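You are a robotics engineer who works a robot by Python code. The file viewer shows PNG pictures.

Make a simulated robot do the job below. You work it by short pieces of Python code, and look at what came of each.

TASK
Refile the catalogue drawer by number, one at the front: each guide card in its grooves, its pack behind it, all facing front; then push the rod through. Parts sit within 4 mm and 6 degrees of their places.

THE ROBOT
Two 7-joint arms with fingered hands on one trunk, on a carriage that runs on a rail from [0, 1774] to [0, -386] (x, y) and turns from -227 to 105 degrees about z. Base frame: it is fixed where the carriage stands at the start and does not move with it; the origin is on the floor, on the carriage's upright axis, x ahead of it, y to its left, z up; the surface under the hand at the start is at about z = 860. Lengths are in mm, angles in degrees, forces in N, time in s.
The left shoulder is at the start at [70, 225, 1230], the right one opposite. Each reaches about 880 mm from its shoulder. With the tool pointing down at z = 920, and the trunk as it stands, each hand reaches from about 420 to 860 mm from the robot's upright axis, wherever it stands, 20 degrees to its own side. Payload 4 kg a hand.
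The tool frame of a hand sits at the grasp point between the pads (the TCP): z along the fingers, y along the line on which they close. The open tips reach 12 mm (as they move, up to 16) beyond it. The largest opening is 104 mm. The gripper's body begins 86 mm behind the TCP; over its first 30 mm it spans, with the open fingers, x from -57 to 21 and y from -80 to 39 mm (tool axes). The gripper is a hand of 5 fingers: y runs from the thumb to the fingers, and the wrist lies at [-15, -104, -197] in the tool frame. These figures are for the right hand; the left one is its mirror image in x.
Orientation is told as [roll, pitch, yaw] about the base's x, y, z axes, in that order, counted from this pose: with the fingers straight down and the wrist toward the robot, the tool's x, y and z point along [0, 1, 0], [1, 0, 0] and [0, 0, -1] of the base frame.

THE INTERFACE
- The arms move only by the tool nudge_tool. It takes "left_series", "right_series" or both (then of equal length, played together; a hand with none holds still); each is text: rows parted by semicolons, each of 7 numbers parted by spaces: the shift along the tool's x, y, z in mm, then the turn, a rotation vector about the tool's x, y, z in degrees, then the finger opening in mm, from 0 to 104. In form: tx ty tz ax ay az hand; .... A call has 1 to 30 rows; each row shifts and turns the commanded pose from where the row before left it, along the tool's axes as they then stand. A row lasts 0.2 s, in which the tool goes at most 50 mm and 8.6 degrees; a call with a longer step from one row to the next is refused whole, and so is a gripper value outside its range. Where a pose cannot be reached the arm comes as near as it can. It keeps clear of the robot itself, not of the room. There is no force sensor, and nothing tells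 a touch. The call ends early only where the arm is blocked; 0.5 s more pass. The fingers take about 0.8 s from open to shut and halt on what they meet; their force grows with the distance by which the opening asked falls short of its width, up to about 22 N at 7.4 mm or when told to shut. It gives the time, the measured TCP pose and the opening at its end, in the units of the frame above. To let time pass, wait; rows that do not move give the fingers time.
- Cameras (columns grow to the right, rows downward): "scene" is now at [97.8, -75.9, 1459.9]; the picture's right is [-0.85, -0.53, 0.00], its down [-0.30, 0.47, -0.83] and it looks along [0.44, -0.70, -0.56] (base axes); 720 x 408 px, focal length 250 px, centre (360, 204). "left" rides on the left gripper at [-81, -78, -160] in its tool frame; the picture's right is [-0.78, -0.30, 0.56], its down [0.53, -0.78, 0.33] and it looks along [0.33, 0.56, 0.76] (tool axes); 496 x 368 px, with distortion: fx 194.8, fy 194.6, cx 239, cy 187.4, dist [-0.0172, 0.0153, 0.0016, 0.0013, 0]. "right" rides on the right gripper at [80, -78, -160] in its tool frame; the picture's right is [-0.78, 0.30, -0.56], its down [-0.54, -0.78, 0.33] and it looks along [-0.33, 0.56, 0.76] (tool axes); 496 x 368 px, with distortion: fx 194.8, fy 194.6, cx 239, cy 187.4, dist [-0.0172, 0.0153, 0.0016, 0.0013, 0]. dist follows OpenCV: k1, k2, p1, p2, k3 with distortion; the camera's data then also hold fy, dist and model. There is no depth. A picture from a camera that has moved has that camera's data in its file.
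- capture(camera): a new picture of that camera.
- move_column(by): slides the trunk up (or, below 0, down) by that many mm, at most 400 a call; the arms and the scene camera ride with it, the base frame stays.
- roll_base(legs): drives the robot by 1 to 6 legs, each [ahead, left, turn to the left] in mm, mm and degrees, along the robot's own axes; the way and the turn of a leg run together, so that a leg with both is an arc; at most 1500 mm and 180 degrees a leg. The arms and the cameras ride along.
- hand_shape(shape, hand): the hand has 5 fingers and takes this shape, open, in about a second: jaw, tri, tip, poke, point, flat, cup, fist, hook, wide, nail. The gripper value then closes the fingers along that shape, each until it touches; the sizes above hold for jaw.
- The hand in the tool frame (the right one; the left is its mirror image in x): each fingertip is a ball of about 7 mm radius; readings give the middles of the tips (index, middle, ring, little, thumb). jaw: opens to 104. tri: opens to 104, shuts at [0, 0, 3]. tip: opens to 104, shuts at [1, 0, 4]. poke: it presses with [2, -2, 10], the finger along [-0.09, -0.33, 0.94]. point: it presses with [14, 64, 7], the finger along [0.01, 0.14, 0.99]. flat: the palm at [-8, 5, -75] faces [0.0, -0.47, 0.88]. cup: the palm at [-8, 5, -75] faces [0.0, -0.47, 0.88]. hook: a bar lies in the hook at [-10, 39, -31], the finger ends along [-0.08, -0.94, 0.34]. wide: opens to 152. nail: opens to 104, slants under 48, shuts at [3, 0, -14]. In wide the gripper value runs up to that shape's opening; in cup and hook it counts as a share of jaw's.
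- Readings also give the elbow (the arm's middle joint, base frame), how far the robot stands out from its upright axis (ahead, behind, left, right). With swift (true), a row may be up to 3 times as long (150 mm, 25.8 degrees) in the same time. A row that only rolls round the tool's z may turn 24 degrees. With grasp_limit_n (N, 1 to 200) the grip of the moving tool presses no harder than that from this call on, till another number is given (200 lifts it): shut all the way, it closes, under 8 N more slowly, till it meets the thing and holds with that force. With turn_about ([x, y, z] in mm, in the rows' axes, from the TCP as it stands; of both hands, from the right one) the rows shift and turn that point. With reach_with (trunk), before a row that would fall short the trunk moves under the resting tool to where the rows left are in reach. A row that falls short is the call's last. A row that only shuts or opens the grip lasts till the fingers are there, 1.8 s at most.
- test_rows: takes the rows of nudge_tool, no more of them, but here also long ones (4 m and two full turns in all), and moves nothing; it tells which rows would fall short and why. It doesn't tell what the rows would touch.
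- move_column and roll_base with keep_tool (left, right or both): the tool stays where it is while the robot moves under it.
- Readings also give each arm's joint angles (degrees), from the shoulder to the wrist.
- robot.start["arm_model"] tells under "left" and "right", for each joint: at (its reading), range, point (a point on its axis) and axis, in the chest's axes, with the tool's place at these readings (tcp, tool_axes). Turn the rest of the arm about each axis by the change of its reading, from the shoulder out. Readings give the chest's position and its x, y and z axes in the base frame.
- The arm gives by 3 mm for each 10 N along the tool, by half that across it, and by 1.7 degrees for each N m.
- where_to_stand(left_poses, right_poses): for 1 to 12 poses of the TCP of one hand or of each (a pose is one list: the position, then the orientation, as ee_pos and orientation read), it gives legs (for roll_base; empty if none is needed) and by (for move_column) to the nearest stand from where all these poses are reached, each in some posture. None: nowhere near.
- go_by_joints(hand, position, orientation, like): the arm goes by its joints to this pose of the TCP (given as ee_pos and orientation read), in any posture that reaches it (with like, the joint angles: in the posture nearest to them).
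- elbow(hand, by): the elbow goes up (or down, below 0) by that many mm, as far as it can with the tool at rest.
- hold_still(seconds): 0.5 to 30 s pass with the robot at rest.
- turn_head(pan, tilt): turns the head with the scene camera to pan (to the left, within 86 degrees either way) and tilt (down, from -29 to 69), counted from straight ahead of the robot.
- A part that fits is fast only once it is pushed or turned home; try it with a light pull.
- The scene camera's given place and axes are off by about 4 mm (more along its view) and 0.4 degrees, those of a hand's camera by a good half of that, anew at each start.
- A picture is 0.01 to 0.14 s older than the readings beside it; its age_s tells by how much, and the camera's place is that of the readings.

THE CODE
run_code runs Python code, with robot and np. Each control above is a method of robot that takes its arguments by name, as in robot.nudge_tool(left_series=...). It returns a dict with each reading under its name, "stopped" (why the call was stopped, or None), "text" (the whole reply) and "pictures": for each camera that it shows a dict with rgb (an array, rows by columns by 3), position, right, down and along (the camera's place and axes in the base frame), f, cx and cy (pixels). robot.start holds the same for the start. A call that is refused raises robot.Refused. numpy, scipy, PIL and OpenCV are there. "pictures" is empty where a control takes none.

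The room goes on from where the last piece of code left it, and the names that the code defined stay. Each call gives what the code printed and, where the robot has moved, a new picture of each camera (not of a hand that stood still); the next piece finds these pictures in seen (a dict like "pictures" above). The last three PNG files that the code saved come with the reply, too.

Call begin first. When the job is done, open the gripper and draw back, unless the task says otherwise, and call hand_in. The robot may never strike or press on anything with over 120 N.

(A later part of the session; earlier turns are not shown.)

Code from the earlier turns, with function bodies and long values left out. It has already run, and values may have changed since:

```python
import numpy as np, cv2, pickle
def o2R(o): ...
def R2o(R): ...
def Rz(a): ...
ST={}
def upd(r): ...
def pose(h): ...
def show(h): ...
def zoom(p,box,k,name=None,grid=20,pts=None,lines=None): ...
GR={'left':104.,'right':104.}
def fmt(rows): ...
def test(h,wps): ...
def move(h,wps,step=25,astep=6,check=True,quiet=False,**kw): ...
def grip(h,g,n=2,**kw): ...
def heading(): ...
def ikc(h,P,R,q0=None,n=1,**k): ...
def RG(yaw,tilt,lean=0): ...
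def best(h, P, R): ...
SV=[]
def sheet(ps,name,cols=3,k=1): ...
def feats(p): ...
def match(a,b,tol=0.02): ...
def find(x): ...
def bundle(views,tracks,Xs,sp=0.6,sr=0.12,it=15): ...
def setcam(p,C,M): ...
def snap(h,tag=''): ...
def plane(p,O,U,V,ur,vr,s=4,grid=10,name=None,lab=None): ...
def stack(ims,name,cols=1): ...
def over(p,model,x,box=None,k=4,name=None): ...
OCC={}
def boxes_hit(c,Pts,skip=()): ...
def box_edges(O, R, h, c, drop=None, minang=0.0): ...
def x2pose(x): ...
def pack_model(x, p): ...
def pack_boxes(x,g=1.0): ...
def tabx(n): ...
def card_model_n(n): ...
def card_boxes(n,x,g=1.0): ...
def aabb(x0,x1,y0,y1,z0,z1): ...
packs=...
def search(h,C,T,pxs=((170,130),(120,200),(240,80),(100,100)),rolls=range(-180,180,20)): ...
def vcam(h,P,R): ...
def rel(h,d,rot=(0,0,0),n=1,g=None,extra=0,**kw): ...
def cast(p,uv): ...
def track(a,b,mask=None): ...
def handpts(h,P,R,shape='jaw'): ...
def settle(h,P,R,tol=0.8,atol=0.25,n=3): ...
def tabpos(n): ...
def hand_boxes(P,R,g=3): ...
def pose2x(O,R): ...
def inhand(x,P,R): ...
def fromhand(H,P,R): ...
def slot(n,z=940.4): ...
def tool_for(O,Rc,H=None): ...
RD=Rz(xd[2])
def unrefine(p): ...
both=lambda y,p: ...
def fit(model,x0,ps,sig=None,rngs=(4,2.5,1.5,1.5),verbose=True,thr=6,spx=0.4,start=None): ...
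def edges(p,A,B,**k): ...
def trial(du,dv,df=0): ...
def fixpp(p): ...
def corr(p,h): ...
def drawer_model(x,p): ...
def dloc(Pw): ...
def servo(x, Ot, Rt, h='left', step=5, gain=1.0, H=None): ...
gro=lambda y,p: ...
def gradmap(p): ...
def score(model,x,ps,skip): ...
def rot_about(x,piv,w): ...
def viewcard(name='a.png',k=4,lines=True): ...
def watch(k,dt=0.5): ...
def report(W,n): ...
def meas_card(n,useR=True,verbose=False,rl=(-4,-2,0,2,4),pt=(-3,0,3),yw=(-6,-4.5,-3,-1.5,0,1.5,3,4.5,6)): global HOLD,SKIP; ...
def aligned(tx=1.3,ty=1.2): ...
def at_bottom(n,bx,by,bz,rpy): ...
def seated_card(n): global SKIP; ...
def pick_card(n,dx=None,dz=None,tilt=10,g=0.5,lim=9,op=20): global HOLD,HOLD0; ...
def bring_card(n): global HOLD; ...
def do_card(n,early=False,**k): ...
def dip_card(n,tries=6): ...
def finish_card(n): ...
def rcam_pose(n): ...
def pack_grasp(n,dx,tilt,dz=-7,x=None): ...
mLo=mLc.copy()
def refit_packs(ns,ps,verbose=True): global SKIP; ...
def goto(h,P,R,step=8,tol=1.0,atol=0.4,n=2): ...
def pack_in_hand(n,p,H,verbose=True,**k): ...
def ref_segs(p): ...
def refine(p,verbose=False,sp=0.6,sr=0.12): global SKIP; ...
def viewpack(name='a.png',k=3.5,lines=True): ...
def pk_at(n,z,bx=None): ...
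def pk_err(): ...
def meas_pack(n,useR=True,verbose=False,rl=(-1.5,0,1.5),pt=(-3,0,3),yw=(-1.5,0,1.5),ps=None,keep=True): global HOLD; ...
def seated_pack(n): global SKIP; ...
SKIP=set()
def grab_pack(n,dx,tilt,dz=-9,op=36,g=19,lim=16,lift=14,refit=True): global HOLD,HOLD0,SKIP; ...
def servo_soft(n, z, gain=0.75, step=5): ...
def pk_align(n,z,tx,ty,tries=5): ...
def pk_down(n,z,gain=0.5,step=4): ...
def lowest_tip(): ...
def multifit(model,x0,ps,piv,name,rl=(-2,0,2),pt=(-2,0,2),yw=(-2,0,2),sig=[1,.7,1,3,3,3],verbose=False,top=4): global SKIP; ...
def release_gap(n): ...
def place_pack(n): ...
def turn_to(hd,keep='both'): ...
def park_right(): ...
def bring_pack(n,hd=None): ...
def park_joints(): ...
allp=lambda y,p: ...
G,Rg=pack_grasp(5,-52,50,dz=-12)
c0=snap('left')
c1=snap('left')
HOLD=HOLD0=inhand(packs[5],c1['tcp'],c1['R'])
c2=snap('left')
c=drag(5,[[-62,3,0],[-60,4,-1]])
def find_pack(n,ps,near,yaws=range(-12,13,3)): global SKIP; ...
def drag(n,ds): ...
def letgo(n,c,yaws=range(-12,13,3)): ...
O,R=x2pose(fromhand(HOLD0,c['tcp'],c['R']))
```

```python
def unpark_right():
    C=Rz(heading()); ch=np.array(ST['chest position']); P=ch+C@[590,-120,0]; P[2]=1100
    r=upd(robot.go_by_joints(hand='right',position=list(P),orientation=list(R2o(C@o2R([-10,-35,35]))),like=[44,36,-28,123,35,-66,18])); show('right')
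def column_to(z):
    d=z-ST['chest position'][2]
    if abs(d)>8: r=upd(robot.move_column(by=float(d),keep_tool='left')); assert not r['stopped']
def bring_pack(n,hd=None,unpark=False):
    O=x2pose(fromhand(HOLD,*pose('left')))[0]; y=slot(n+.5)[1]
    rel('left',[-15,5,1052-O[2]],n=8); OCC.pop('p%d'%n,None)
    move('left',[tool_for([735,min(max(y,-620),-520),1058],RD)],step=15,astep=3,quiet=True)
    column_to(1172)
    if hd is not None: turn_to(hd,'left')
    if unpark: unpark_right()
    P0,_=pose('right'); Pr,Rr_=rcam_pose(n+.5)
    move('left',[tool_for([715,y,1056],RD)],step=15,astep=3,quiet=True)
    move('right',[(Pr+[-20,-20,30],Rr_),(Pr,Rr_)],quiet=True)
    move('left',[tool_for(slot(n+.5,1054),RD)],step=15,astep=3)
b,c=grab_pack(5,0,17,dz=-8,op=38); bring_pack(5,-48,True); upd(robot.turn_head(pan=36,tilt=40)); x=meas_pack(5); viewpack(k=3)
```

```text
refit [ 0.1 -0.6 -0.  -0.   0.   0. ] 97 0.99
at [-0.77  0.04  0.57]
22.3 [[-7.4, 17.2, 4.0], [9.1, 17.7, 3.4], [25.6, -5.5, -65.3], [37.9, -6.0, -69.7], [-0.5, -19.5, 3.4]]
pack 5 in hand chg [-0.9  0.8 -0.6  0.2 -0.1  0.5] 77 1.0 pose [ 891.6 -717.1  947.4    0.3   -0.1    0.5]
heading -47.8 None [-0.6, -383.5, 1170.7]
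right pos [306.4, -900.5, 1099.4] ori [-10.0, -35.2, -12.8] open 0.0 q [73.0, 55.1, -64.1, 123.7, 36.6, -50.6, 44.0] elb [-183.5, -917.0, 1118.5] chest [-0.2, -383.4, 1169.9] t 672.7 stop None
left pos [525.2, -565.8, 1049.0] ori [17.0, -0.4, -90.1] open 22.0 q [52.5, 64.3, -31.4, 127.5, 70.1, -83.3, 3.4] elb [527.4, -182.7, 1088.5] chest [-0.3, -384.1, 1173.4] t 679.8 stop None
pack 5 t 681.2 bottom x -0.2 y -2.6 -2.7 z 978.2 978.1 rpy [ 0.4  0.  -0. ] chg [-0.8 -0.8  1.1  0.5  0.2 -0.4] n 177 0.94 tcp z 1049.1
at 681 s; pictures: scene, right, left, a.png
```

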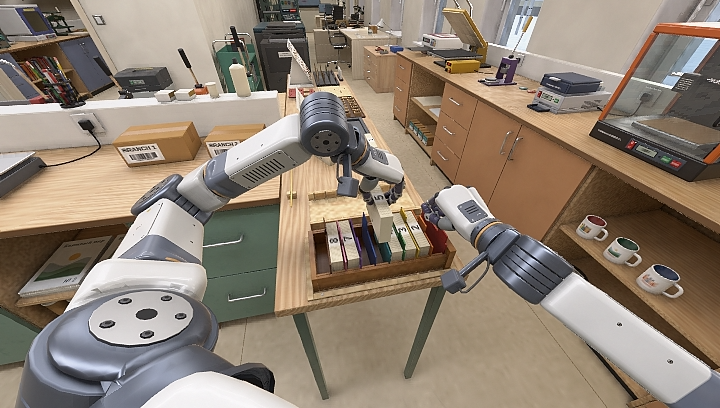

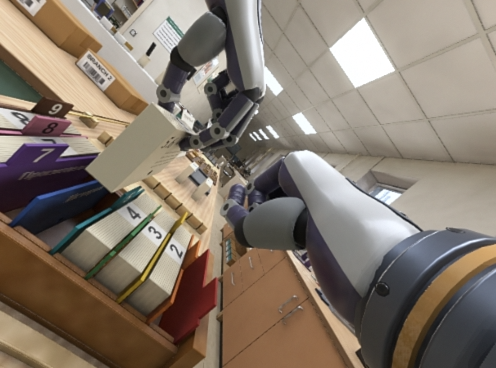

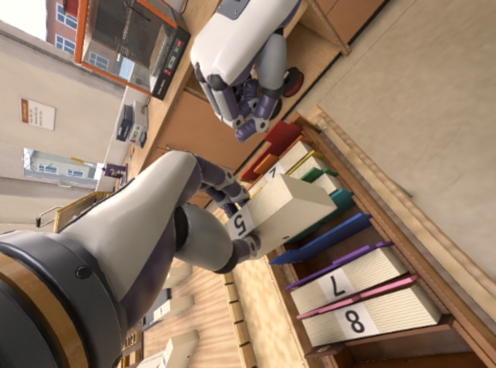

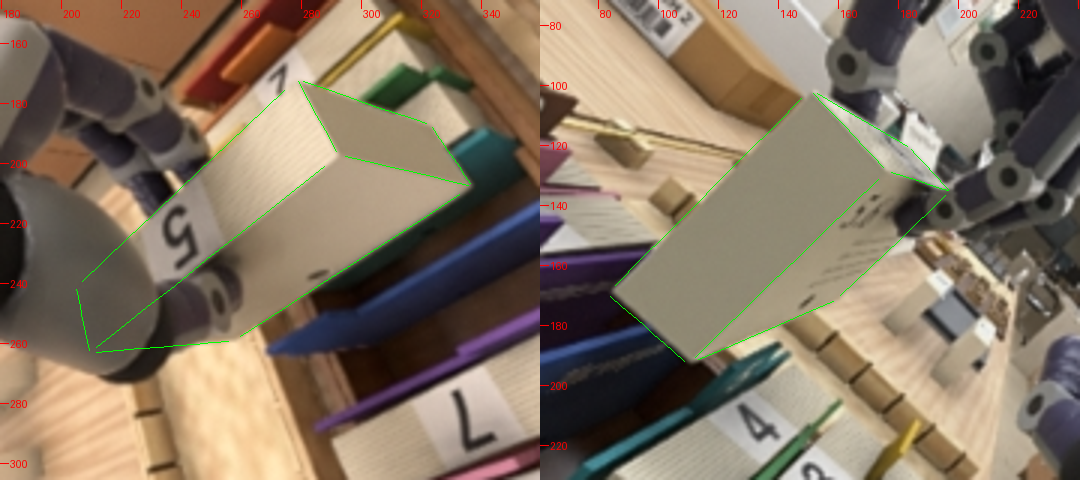

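```python
print(place_pack(5))
```

```text
pack 5 t 681.2 bottom x -0.2 y -2.6 -2.7 z 978.2 978.1 rpy [ 0.3  0.  -0. ] chg [-0.  0.  0. -0.  0. -0.] n 179 0.93 tcp z 1049.1
pack 5 t 682.2 bottom x -1.0 y -0.6 -0.2 z 967.6 967.5 rpy [0.5 0.  0.2] chg [-0.9 -0.4 -0.8  0.1  0.1  0.2] n 130 0.96 tcp z 1037.9
pack 5 t 683.4 bottom x -0.9 y 1.2 1.7 z 957.5 957.9 rpy [ 0.8 -0.2  0.2] chg [ 0.5  2.   1.8  0.3 -0.4  0.2] n 137 0.93 tcp z 1026.9
pack 5 t 684.3 bottom x -0.1 y -0.6 -0.3 z 944.1 944.0 rpy [-0.2  0.   0.1] chg [ 0.5  0.6 -0.6 -0.3  0.3 -0. ] n 137 0.92 tcp z 1013.2
pack 5 t 685.2 bottom x -0.2 y -0.3 0.4 z 933.6 933.6 rpy [-0.1  0.   0.3] chg [-0.7 -1.   1.8 -0.  -0.1  0. ] n 139 0.90 tcp z 1002.5
pack 5 t 686.6 bottom x -1.7 y -0.9 -1.1 z 914.8 915.1 rpy [ 0.1 -0.1 -0.1] chg [-0.2 -0.4 -1.1  0.2 -0.2 -0.4] n 140 0.97 tcp z 984.7
pack 5 t 687.2 bottom x 0.8 y -0.3 -0.8 z 912.9 913.0 rpy [-0.  -0.1 -0.2] chg [ 0.6 -0.5 -0.4 -0.2  0.2  0.1] n 135 0.97 tcp z 983.1
pack 5 t 687.6 bottom x -0.1 y -0.0 -0.4 z 913.4 913.9 rpy [ 0.  -0.2 -0.2] chg [-1.5  2.3  1.   0.1 -0.1 -0. ] n 139 0.99 tcp z 982.7
gap 6.2
pack 5 t 688.5 bottom x -0.3 y 1.2 -0.3 z 908.9 907.6 rpy [ 0.7  0.6 -0.7] chg [ 1.   0.5 -1.3  0.8  0.8 -0.6] n 130 0.93 tcp z 978.1
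gap 1.6
pack 5 t 689.3 bottom x -1.7 y -0.3 -0.8 z 908.0 904.9 rpy [-0.5  1.4 -0.2] chg [ 1.6 -0.4  1.9 -1.2  1.2  0.5] n 117 0.97 tcp z 975.8
gap -0.1
pack 5 t 690.0 bottom x -0.0 y -0.3 -0.5 z 906.4 906.7 rpy [-0.  -0.2 -0.1] chg [ 0.5 -0.8 -0.8  0.7 -1.  -0. ] n 121 0.98 tcp z 976.0
gap -0.7
seated pack 5 [-0.3  0.3 -0.1] [-0.4  0.1 -0.1] 127 0.98
True
at 693 s; pictures: scene, left, b.png, a.png
```

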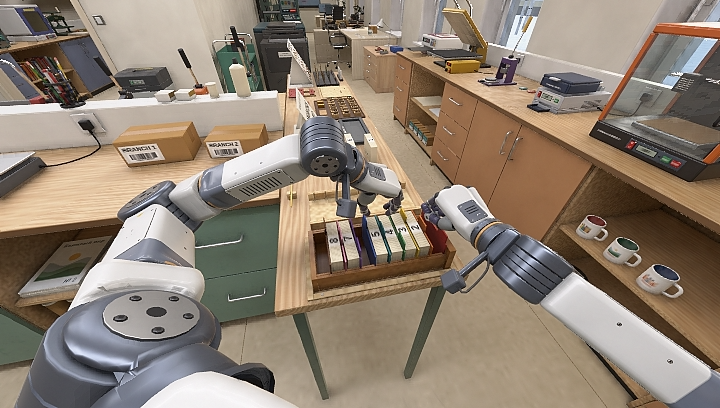

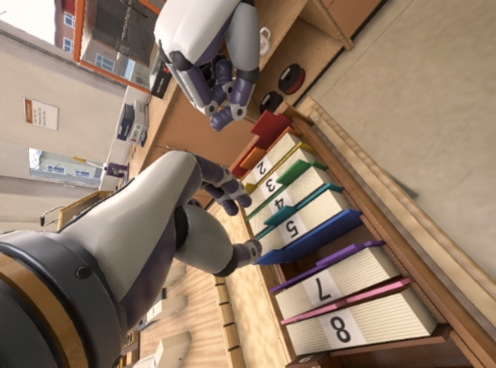

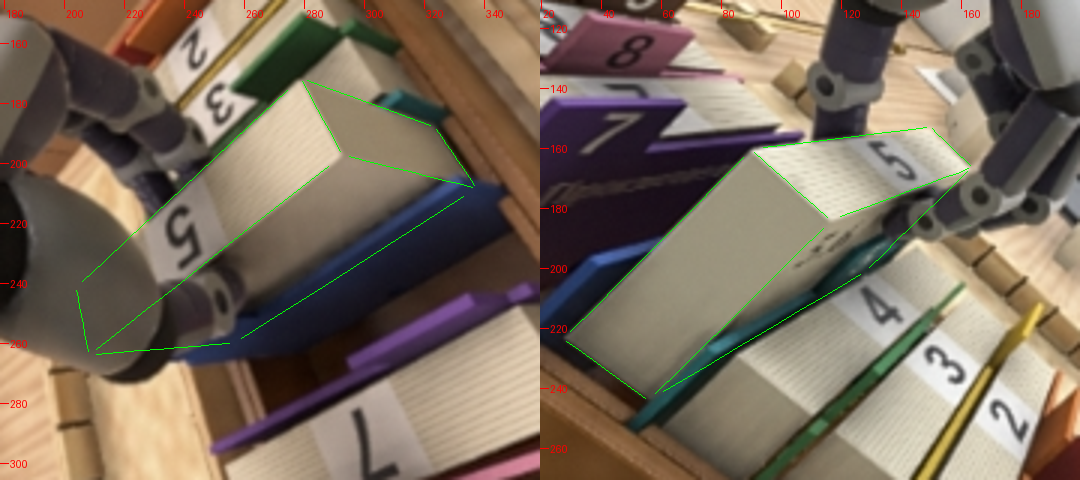

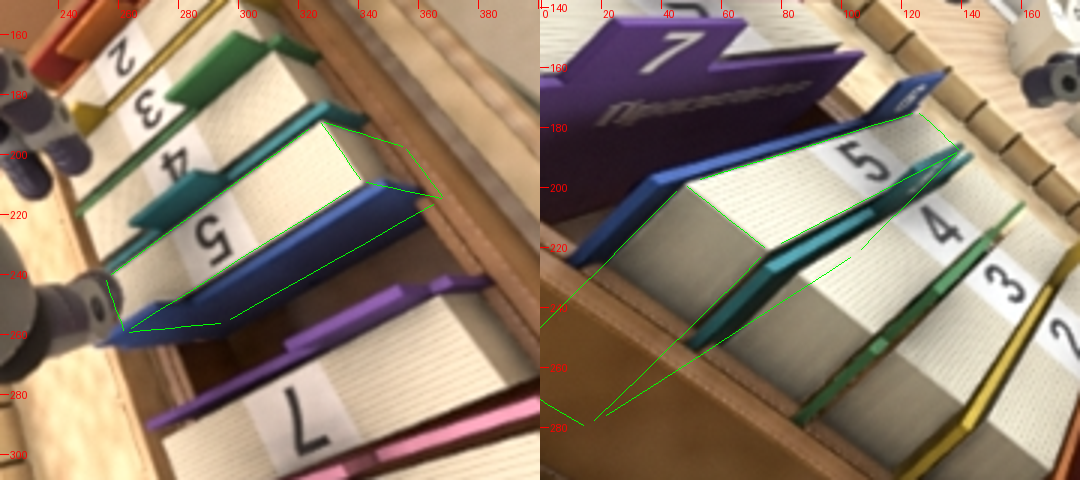

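```python
move('left',[([720,-560,1070],RG(-90,25))],quiet=True)
park_right(); park_joints()
move('left',[([790,-620,1060],RG(-90,32))],quiet=True)
turn_to(-80,'left'); upd(robot.turn_head(pan=68,tilt=34)); column_to(1126); show('left')
def end_pinch(n,tilt,dx=-51,dz=-12):
    global HOLD,HOLD0,SKIP
    G,Rg=pack_grasp(n,dx,tilt,dz=dz); u=Rz(packs[n][5])
    grip('left',46,1); GR['left']=38
    move('left',[(G+u@[-80,0,65],Rg),(G+u@[-26,0,18],Rg)],step=15); settle('left',G+u@[-26,0,18],Rg); b=snap('left'); b['mask']=mLo; OCC.pop('hand_left',None)
    SKIP={'p%d'%n}; x=fit(pack_model,packs[n],[b],sig=[1,1,.3,.01,.01,.5],rngs=(2,1.2),verbose=False); SKIP=set(); print('refit',(x-packs[n]).round(1),fit.n,round(fit.inl,2)); packs[n]=x
    G,Rg=pack_grasp(n,dx,tilt,dz=dz)
    goto('left',G+u@[-12,0,9],Rg,n=1); goto('left',G,Rg,n=1,tol=1.5,step=5); print('at',pose('left')[0]-G)
    grip('left',19.5,4,grasp_limit_n=12); c1=snap('left'); print(ST['left_opening'],ST['left_fingertips'])
    HOLD=HOLD0=inhand(packs[n],c1['tcp'],c1['R']); assert ST['left_opening']>20
end_pinch(1,50)
c=drag(1,[[-30,0,2],[-62,0,0],[-60,0,-1]]); letgo(1,c)
```

```text
right pos [308.0, -903.0, 1087.9] ori [-10.0, -34.9, -12.5] open 0.0 q [70.1, 54.6, -63.0, 123.4, 34.9, -50.1, 43.4] elb [-184.4, -919.7, 1106.8] chest [0.6, -383.8, 1170.8] t 698.8 stop None
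park [  384.   -1017.03  1290.07] elbow(chest) [ 323.22 -257.11 -225.49]
right pos [383.5, -1016.8, 1289.8] ori [161.5, -81.7, 167.5] open 0.0 q [96.4, 41.1, -100.4, 91.9, -56.9, -60.3, 141.9] elb [-94.7, -924.7, 1190.8] chest [-0.7, -383.8, 1166.2] t 701.5 stop None
heading -79.9 None [-0.2, -384.0, 1166.2]
left pos [788.5, -617.7, 1063.3] ori [32.2, 0.1, -90.1] open 31.3 q [47.4, 120.4, -53.3, 92.0, 106.3, -40.4, -41.5] elb [511.8, -253.9, 1245.0] chest [0.6, -382.3, 1126.9] t 710.5 stop None
left pos [964.4, -677.6, 941.4] ori [49.8, 0.0, -89.6] open 38.1 q [42.1, 89.0, -50.9, 51.3, 100.7, -23.8, -69.7] elb [571.2, -377.9, 1119.6] chest [0.7, -382.5, 1126.9] t 715.0 stop None
refit [-0.9  1.2 -0.5  0.  -0.  -0.7] 59 1.0
at [ 0.19 -0.38  0.54]
22.9 [[-8.9, 16.9, 3.4], [9.0, 17.6, 2.8], [24.9, -6.1, -64.5], [35.9, -6.1, -70.0], [0.0, -18.7, 2.5]]
pack 1 in hand chg [ 0.3  0.6 -2.5 -0.3 -0.2 -0.7] 55 1.0 pose [1013.6 -676.   933.3   -0.2   -0.2   -1.1]
  elbow [574.0, -374.3, 1121.9] 23.0 [ 960.  -675.6  926.2]
pack 1 in hand chg [ 1.   1.5 -3.  -0.2 -0.1 -0.6] 56 1.0 pose [ 951.3 -676.3  933.1   -0.2   -0.1   -1. ]
  elbow [563.0, -338.1, 1173.4] 23.0 [ 896.9 -676.9  926.6]
pack 1 in hand chg [ 0.5  0.  -2.4  0.7  0.6 -0.3] 36 1.0 pose [ 890.3 -678.4  931.6    0.7    0.6   -0.7]
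  elbow [553.2, -312.0, 1183.2] 22.9 [ 836.3 -677.6  925.2]
pack 1 [ 890.5 -677.   933.7   -0.     0.    -0.7] [115, 115, 96, 94, 87, 87, 81, 78, 67]
at 731 s; pictures: scene, right, left, a.png
```

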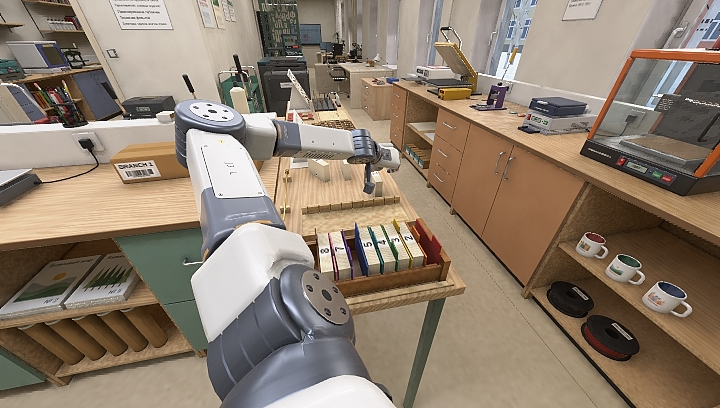

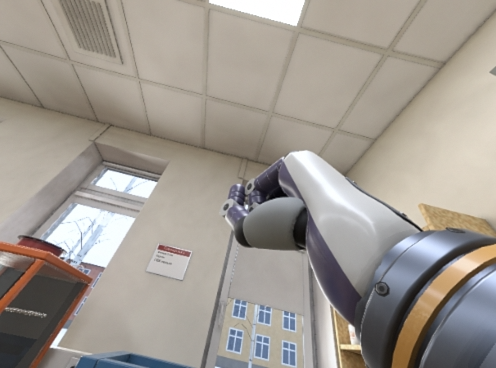

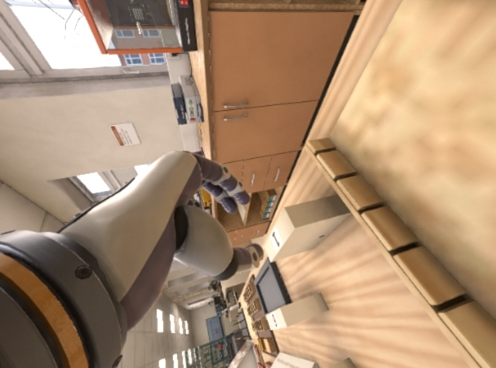

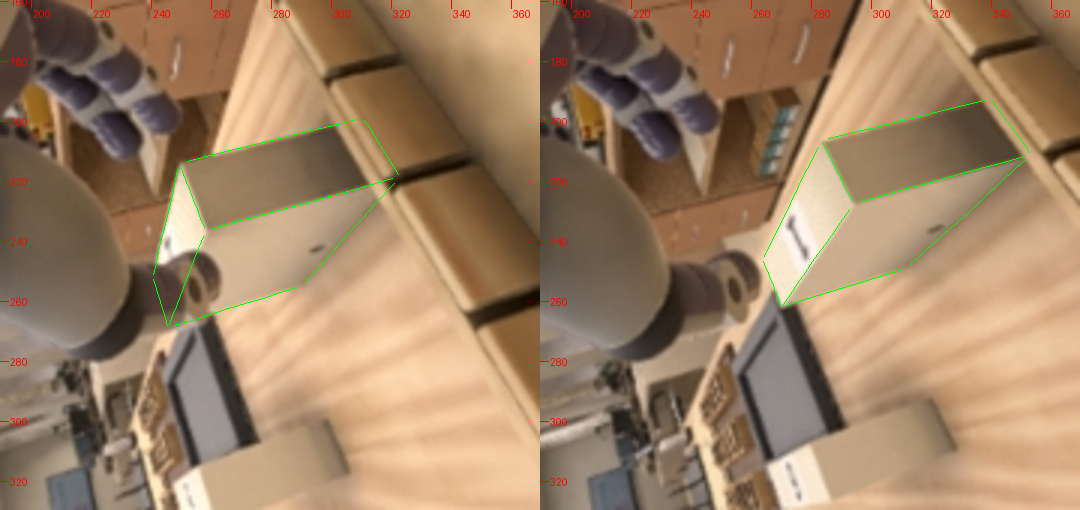

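```python
move('left',[([830,-600,1010],RG(-90,50))],quiet=True); turn_to(-74,'left'); show('left'); show('right')
G,Rg=pack_grasp(6,-51,50,dz=-12); print(test('left',[(G+[-80,0,65],Rg),(G+[-26,0,18],Rg),(G,Rg),(G+[-165,0,2],Rg)])[:250])
end_pinch(6,50)
c=drag(6,[[-30,0,2],[-70,0,0],[-70,0,-1]]); letgo(6,c)
```

```text
heading -73.9 None [-0.8, -383.0, 1126.3]
left pos [830.1, -599.6, 1011.4] ori [49.9, 0.2, -89.8] open 39.3 q [31.5, 116.4, -52.4, 97.1, 65.0, -17.8, -10.8] elb [517.5, -244.5, 1247.7] chest [-0.8, -383.0, 1126.3] t 733.6 stop None
right pos [66.0, -1121.8, 1249.7] ori [161.2, -81.7, 141.8] open 0.0 q [96.4, 41.1, -100.5, 92.0, -56.9, -60.4, 141.8] elb [-322.6, -828.3, 1153.4] chest [-0.8, -383.0, 1126.3] t 733.6 stop None
every row is in reach
left fingertips at the last pose, as now bent (base frame): [[841.0, -621.0, 917.0], [852.0, -621.0, 930.0], [816.0, -587.0, 981.0], [818.0, -586.0, 994.0], [845.0, -566.0, 924.0]]
left pos [982.2, -594.9, 940.7] ori [49.7, 0.1, -89.5] open 39.5 q [35.1, 87.3, -40.7, 50.1, 108.2, -26.7, -82.1] elb [569.0, -321.2, 1110.2] chest [-0.8, -383.0, 1126.3] t 737.1 stop None
refit [-0.3  0.9 -0.4  0.  -0.  -0. ] 59 1.0
at [-0.78 -0.47  1.07]
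23.0 [[-8.4, 18.2, 3.1], [8.8, 16.9, 4.1], [25.2, -5.8, -63.8], [35.7, -5.9, -70.1], [0.2, -19.7, 3.0]]
pack 6 in hand chg [ 0.1  0.5 -1.8 -1.5 -0.6  0.6] 54 0.98 pose [1030.4 -590.2  933.2   -1.4   -0.8    1.3]
  elbow [568.1, -318.2, 1113.7] 22.8 [ 976.1 -592.3  925.4]
pack 6 in hand chg [ 1.5  1.6  0.2 -1.1 -0.8  2. ] 52 1.0 pose [ 962.  -589.4  936.4   -1.    -0.8    2.7]
  elbow [551.3, -315.4, 1229.7] 20.9 [ 906.4 -593.8  926.6]
pack 6 in hand chg [ 2.3  0.4 -0.5  0.4  1.4  1. ] 37 1.0 pose [ 892.3 -590.7  932.8    0.5    1.2    1.7]
  elbow [520.4, -382.3, 1310.4] 22.1 [ 835.5 -592.7  925.5]
pack 6 [ 890.  -589.9  934.    -0.     0.     1.7] [88, 85, 72, 66, 63, 62, 61, 46, 41]
at 754 s; pictures: scene, right, left, a.png
```

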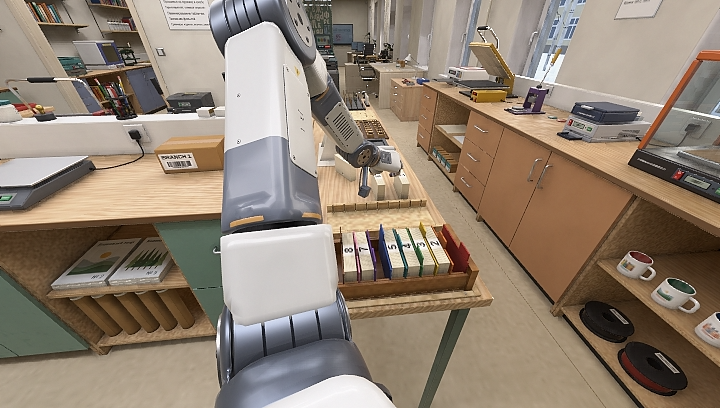

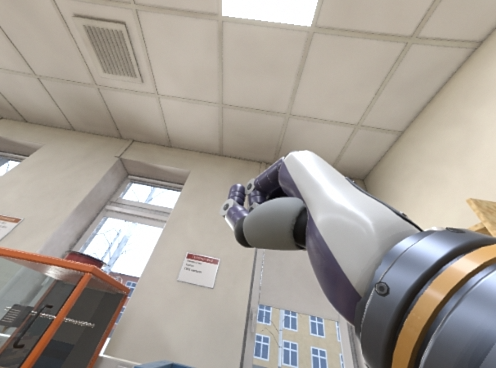

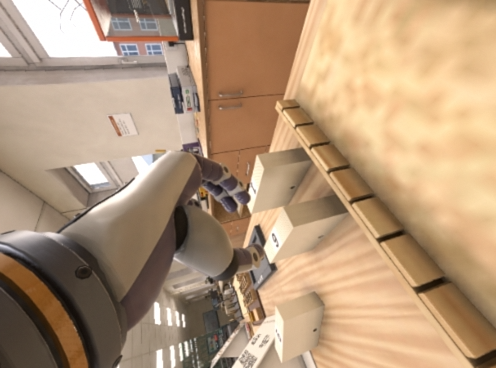

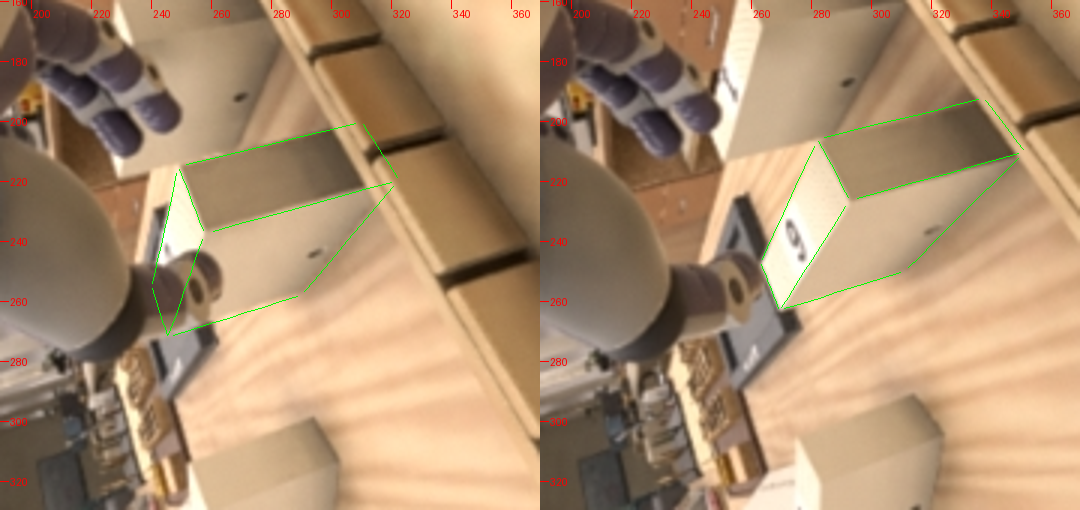

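```python
move('left',[([850,-560,1015],Rz(10)@RG(-90,42))],quiet=True); turn_to(-68,'left'); show('left')
G,Rg=pack_grasp(9,-51,40,dz=-12); u=Rz(28.8); print(test('left',[(G+u@[-80,0,65],Rg),(G+u@[-26,0,18],Rg),(G,Rg),(G+[-175,0,2],Rz(-25)@Rg)])[:250])
end_pinch(9,40)
c=drag(9,[[-22,-8,2]])
for i in range(3):
    rel('left',[-50,4,0],[0,0,-8.5],n=8); c=snap('left'); c['x'],inl=pack_in_hand(9,c,HOLD0,pt=(-2,0,2),yw=(-3,0,3,6)); print(ST['left_opening'],ST['left_elbow'],pose('left')[0]); assert ST['left_opening']>17 and abs(c['x'][3])<7
letgo(9,c,yaws=range(-6,19,3))
```

```text
heading -68.1 None [-1.0, -384.4, 1126.4]
left pos [849.8, -562.3, 1014.8] ori [42.2, 0.2, -79.6] open 40.6 q [-10.6, 133.0, -36.3, 90.1, 121.8, -1.4, -33.1] elb [494.4, -319.5, 1340.4] chest [-1.0, -384.4, 1126.4] t 756.7 stop None
every row is in reach
left fingertips at the last pose, as now bent (base frame): [[837.0, -535.0, 918.0], [850.0, -534.0, 930.0], [823.0, -502.0, 985.0], [826.0, -500.0, 998.0], [839.0, -478.0, 925.0]]
left pos [990.6, -519.2, 943.0] ori [40.1, 0.1, -61.2] open 35.4 q [-46.5, 116.6, -6.0, 49.1, 129.1, -15.1, -36.7] elb [564.8, -360.6, 1214.9] chest [-1.3, -383.7, 1125.5] t 760.3 stop None
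refit [-0.5 -0.6 -0.2 -0.  -0.  -0.6] 51 0.96
at [-0.5  -1.03  0.35]
23.2 [[-7.6, 17.9, 4.4], [8.9, 19.0, 3.7], [25.3, -5.5, -65.1], [37.2, -5.8, -69.5], [0.1, -18.8, 1.6]]
pack 9 in hand chg [-0.   1.   0.2 -0.3  0.5  1.3] 53 0.96 pose [1036.9 -489.   935.1   -0.1    0.6   29.5]
  elbow [565.5, -358.9, 1202.5] 23.0 [ 990.1 -517.6  926.3]
pack 9 in hand chg [ 0.  -1.5  0.4  0.3 -0.2  1.4] 50 1.0 pose [ 990.5 -489.5  935.7   -0.     0.1   21.4]
23.2 [548.8, -311.3, 1239.7] [ 940.3 -508.6  926.3]
pack 9 in hand chg [ 0.1 -0.6  0.2  0.3  1.2  1.5] 51 1.0 pose [ 944.9 -490.1  936.7    0.1    1.2   12.6]
23.2 [530.8, -256.6, 1246.9] [ 891.9 -502.3  928.5]
pack 9 in hand chg [ 0.4  0.1  0.8 -0.3  1.6  1.2] 42 0.93 pose [ 895.4 -488.9  936.5   -0.5    1.7    4.1]
22.9 [513.2, -207.4, 1244.9] [ 840.7 -493.9  928.1]
pack 9 [ 894.  -491.1  934.    -0.    -0.     3. ] [125, 123, 120, 114, 89, 85, 81, 79, 69]
at 777 s; pictures: scene, right, left, a.png
```

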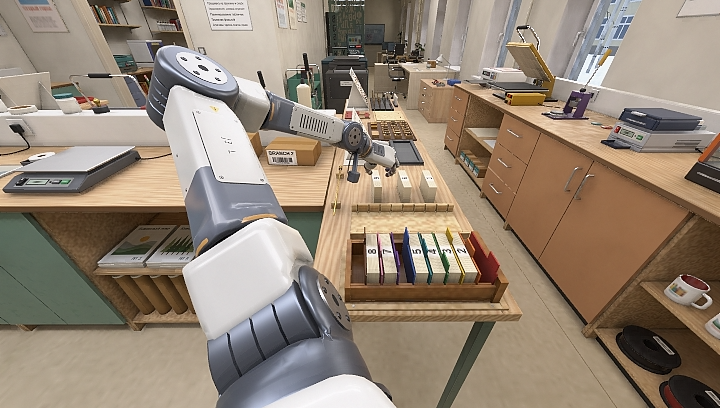

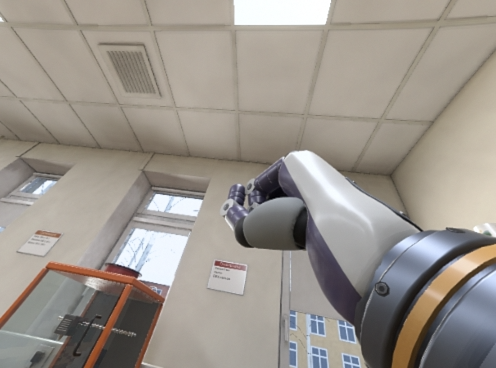

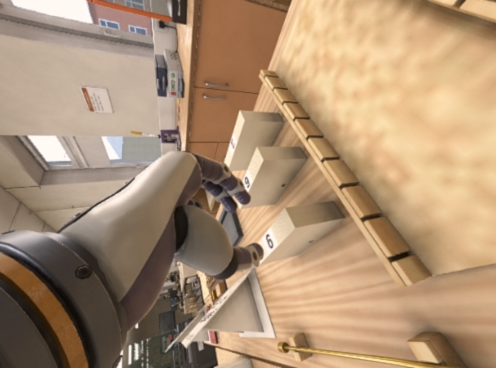

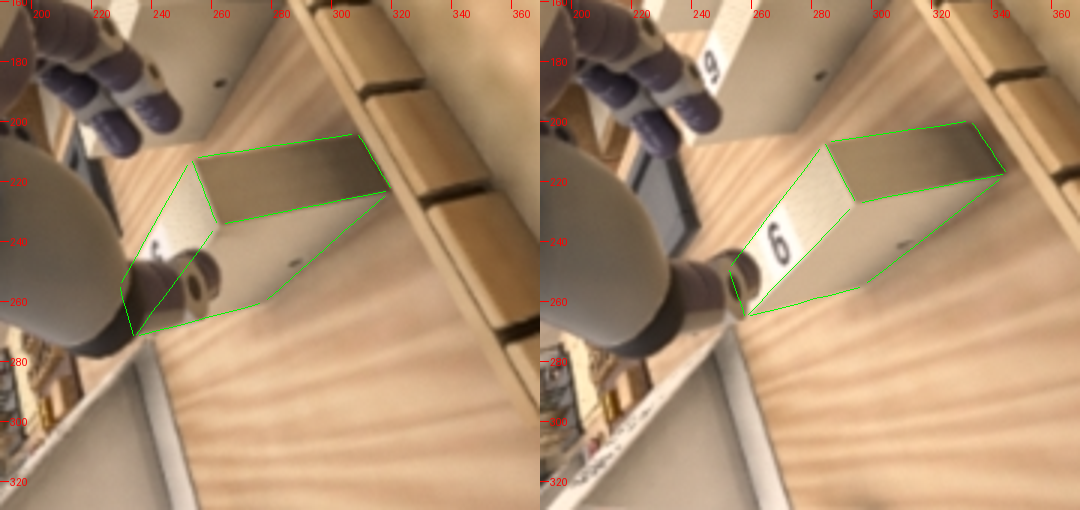

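```python
b,c=grab_pack(9,0,13,dz=-8,op=38); show('left'); bring_pack(9,-36,True); upd(robot.turn_head(pan=28,tilt=42)); x=meas_pack(9); viewpack(k=3)
```

```text
refit [-1.6 -0.7 -0.1 -0.   0.  -0.5] 84 0.99
at [0.08 0.59 0.28]
22.0 [[-8.8, 16.7, 4.5], [9.6, 17.4, 2.5], [25.0, -6.5, -64.5], [36.2, -6.8, -70.1], [0.1, -19.7, 2.4]]
pack 9 in hand chg [1.  1.5 1.6 1.  1.  0.1] 71 0.97 pose [ 894.3 -490.8  947.     1.     1.     2.6]
left pos [892.3, -491.9, 940.9] ori [13.3, 0.1, -87.2] open 21.7 q [-19.3, 95.5, 9.2, 46.8, 131.3, -60.0, -75.1] elb [561.7, -266.3, 1155.0] chest [0.0, -382.8, 1129.0] t 786.7 stop None
heading -36.0 None [0.7, -384.3, 1170.8]
right pos [407.6, -827.3, 1099.6] ori [-10.0, -35.3, -1.1] open 0.0 q [72.8, 54.8, -64.3, 123.6, 35.9, -50.6, 44.4] elb [-68.7, -941.4, 1118.7] chest [-0.4, -382.9, 1171.5] t 801.8 stop None
left pos [521.0, -428.3, 1048.0] ori [14.2, -1.0, -89.7] open 21.2 q [38.2, 66.6, -13.9, 129.7, 82.5, -82.7, -9.5] elb [452.0, -51.3, 1073.1] chest [-0.9, -384.5, 1170.9] t 809.9 stop None
pack 9 t 811.3 bottom x -1.8 y -1.8 -3.0 z 979.0 976.1 rpy [-0.3  1.3 -0.6] chg [ 1.4 -2.1 -1.  -0.2  1.2 -0.5] n 176 0.93 tcp z 1047.9
at 811 s; pictures: scene, right, left, a.png
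```

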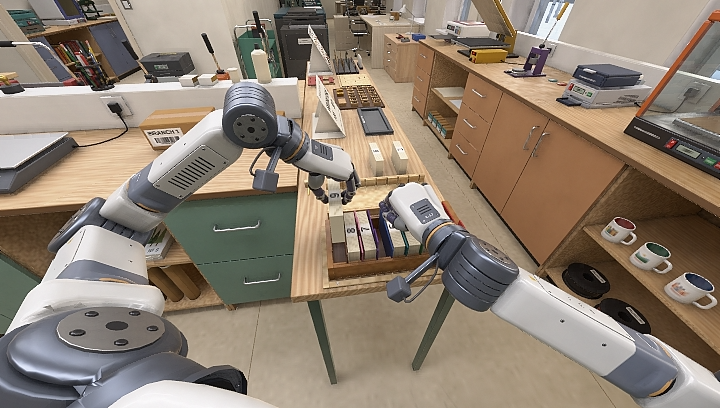

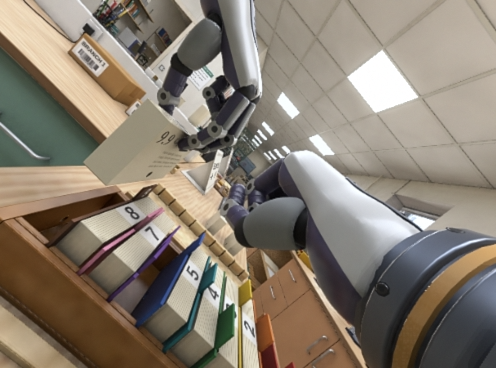

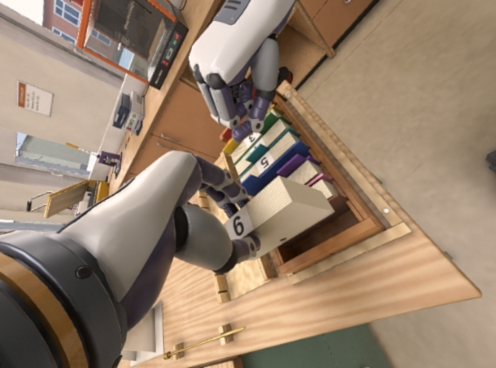

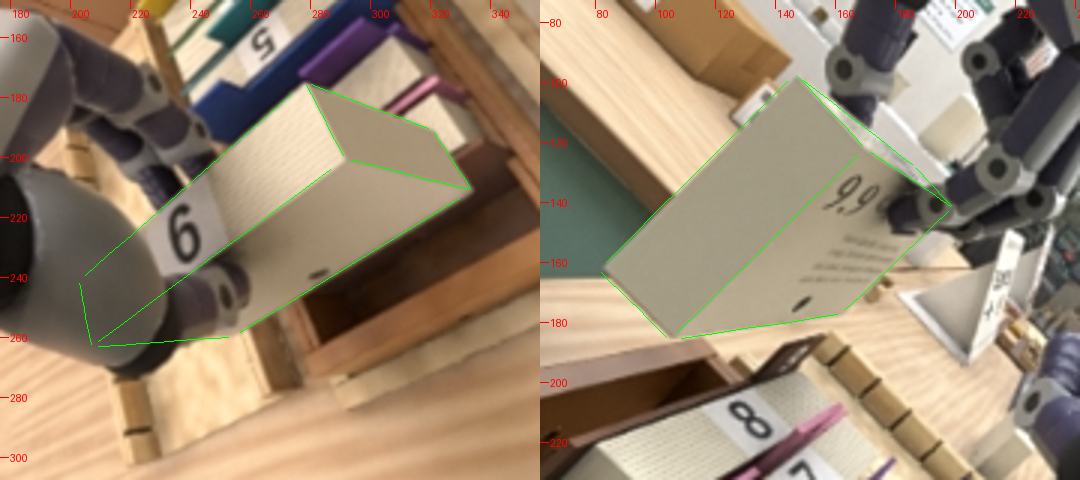

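```python
print(place_pack(9))
```

```text
pack 9 t 811.3 bottom x -1.8 y -1.8 -3.1 z 979.0 976.1 rpy [-0.3  1.4 -0.6] chg [ 0.  -0.1 -0.   0.   0.  -0. ] n 179 0.91 tcp z 1047.9
pack 9 t 812.3 bottom x -2.2 y 0.0 0.1 z 967.8 966.0 rpy [0.1 0.8 0.1] chg [-2.1  0.8 -0.9 -0.1  0.   0.1] n 134 0.84 tcp z 1038.8
pack 9 t 813.4 bottom x -0.3 y -0.1 -2.1 z 956.5 956.2 rpy [ 0.3  0.1 -0.9] chg [ 1.6  1.6  0.6  0.5 -0.2 -0.9] n 133 0.89 tcp z 1027.7
pack 9 t 814.4 bottom x -0.7 y -0.0 1.7 z 944.8 942.8 rpy [-0.3  0.9  0.8] chg [ 1.2 -0.1 -0.2 -0.8  0.5  1.3] n 134 0.93 tcp z 1015.1
pack 9 t 815.0 bottom x -0.4 y -0.5 -0.0 z 945.3 944.2 rpy [-0.3  0.5  0.2] chg [-1.2  0.   0.7 -0.1  0.1 -0.1] n 137 0.89 tcp z 1015.8
pack 9 t 816.1 bottom x -0.7 y -0.7 0.0 z 933.6 932.3 rpy [-0.5  0.6  0.3] chg [ 0.5  0.7 -0.8 -0.1  0.1  0.1] n 133 0.90 tcp z 1004.2
pack 9 t 817.3 bottom x 1.8 y -0.9 -0.7 z 914.0 913.3 rpy [-0.7  0.3  0.1] chg [-0.4 -1.6 -0.5 -0.   0.3 -0.3] n 122 0.92 tcp z 985.4
pack 9 t 817.7 bottom x -1.7 y -1.0 -0.8 z 913.8 913.2 rpy [-0.3  0.3  0.1] chg [-1.6 -1.5 -1.4 -0.   0.  -0.1] n 129 0.91 tcp z 986.1
pack 9 t 818.3 bottom x 0.6 y 0.0 -0.0 z 913.5 914.1 rpy [-0.2 -0.2 -0. ] chg [ 2.1  1.2  0.6 -0.  -0.6 -0. ] n 129 0.94 tcp z 986.3
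pack 9 t 818.7 bottom x -0.9 y 0.4 0.7 z 913.4 912.9 rpy [0.  0.2 0.2] chg [-0.1 -0.2  0.8  0.3  0.5  0.1] n 134 0.92 tcp z 985.2
gap 30.4
pack 9 t 819.7 bottom x -0.3 y 0.3 0.6 z 902.8 902.3 rpy [0.1 0.2 0.1] chg [-1.   0.1 -1.8  0.1  0.1 -0.1] n 126 0.94 tcp z 975.2
gap 20.3
pack 9 t 821.2 bottom x -1.0 y -1.9 -1.3 z 884.8 883.3 rpy [0.2 0.7 0.3] chg [1.4 1.3 0.5 0.2 0.6 0.1] n 84 0.94 tcp z 955.9
gap 1.0
seated pack 9 [ 0.5  0.5 -1. ] [-0.5  0.2 -1.6] 126 0.92
True
at 824 s; pictures: scene, left, b.png, a.png
```

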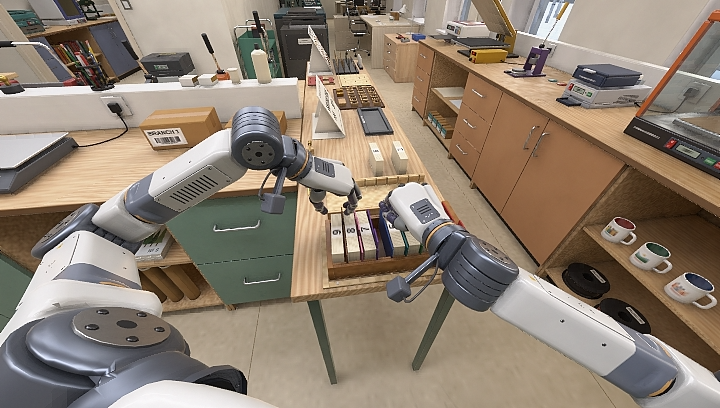

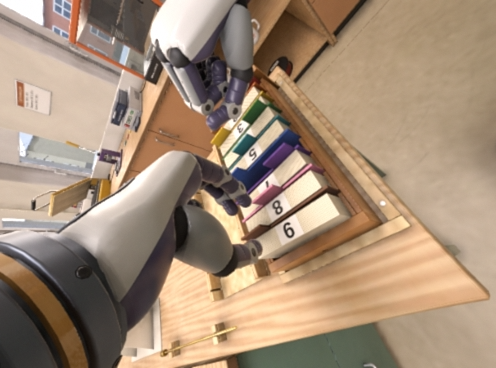

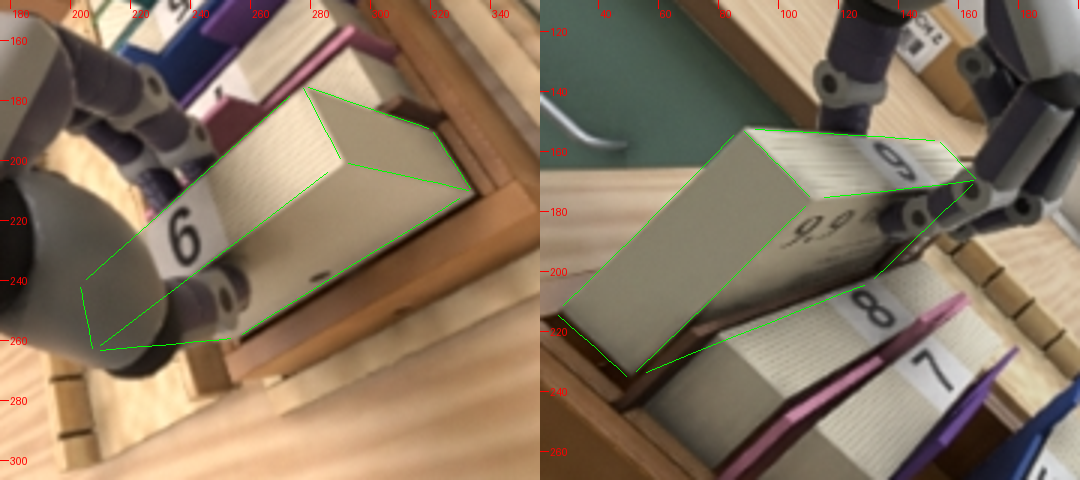

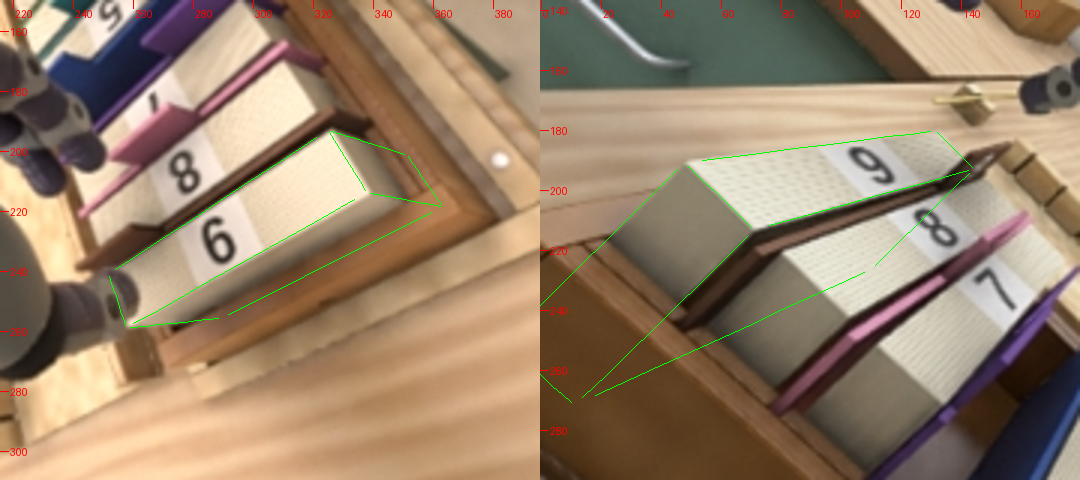

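```python
move('left',[([720,-500,1060],RG(-90,16))],quiet=True)
park_right(); turn_to(-66,'left'); show('right')
b,c=grab_pack(6,0,15,dz=-8,op=38); bring_pack(6,-44); upd(robot.turn_head(pan=34,tilt=42)); print(place_pack(6))
```

```text
right pos [404.3, -827.3, 1087.1] ori [-10.3, -35.1, -1.1] open 0.0 q [70.6, 55.1, -64.1, 124.2, 33.6, -50.3, 45.0] elb [-73.5, -939.7, 1109.2] chest [-0.6, -383.9, 1171.9] t 829.6 stop None
heading -52.7 None [-0.9, -383.9, 1171.9]
right pos [260.8, -924.7, 1087.6] ori [-10.4, -35.1, -17.7] open 0.0 q [70.6, 55.0, -64.1, 124.2, 33.6, -50.3, 44.9] elb [-229.2, -897.9, 1111.6] chest [-0.9, -383.9, 1171.9] t 832.5 stop None
refit [ 2.5 -1.3  0.2 -0.   0.  -0.3] 82 0.99
at [-0.75  0.4   0.47]
22.5 [[-8.4, 16.8, 3.6], [7.9, 18.8, 2.7], [25.0, -6.2, -62.9], [36.5, -7.0, -70.5], [0.1, -18.1, 2.7]]
pack 6 in hand chg [-0.1  1.3  0.5 -0.   0.1 -0.4] 75 1.0 pose [ 892.7 -588.5  948.8   -0.     0.2    1. ]
heading -44.1 None [-0.6, -383.9, 1171.4]
left pos [524.2, -531.1, 1051.6] ori [15.1, 0.0, -89.0] open 20.9 q [46.6, 58.2, -21.5, 127.4, 70.9, -90.4, -0.1] elb [513.8, -168.3, 1057.4] chest [-0.7, -383.1, 1172.0] t 857.1 stop None
pack 6 t 858.2 bottom x -0.5 y -1.8 -1.9 z 981.1 980.4 rpy [-0.2  0.3 -0. ] chg [-0.7  0.  -0.5 -0.2  0.2  0. ] n 157 0.89 tcp z 1051.5
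pack 6 t 859.1 bottom x -0.0 y -1.2 -1.3 z 966.5 966.7 rpy [-0.7 -0.1 -0. ] chg [ 0.5  0.5  0.8 -0.4  0.1 -0.1] n 125 0.93 tcp z 1035.8
pack 6 t 860.0 bottom x -0.5 y -2.4 -1.3 z 954.7 954.8 rpy [-0.7 -0.1  0.5] chg [-0.3  0.1 -1.1 -0.1  0.1  0.6] n 126 0.94 tcp z 1024.3
pack 6 t 860.7 bottom x -0.7 y -0.3 -0.3 z 945.4 945.3 rpy [-0.1  0.1 -0. ] chg [-0.7 -1.6  0.3  0.1  0.2 -0.6] n 129 0.91 tcp z 1015.1
pack 6 t 862.0 bottom x -0.9 y -0.5 0.1 z 932.8 932.8 rpy [-0.3 -0.   0.3] chg [ 0.7  1.2  0.6 -0.2 -0.2  0.3] n 133 0.97 tcp z 1002.0
pack 6 t 863.2 bottom x -0.1 y -0.7 -0.5 z 913.5 913.2 rpy [0.  0.2 0.1] chg [-0.3  1.5  0.1  0.3  0.3 -0.2] n 131 0.96 tcp z 983.5
gap 28.9
pack 6 t 864.1 bottom x 0.8 y -0.7 2.6 z 901.7 897.3 rpy [-0.5  2.   1.5] chg [ 2.8 -1.  -4.5 -0.3  1.8  1.3] n 88 0.88 tcp z 973.1
gap 18.5
pack 6 t 865.6 bottom x -1.5 y -2.3 1.7 z 883.3 882.8 rpy [-0.6  0.2  1.8] chg [-1.8  0.8  3.  -0.4 -0.8  1.4] n 73 0.97 tcp z 954.6
gap -0.2
seated pack 6 [-0.8  1.2  1.4] [-0.2  0.3 -0.5] 131 0.95
True
at 868 s; pictures: scene, right, left, b.png, a.png
```

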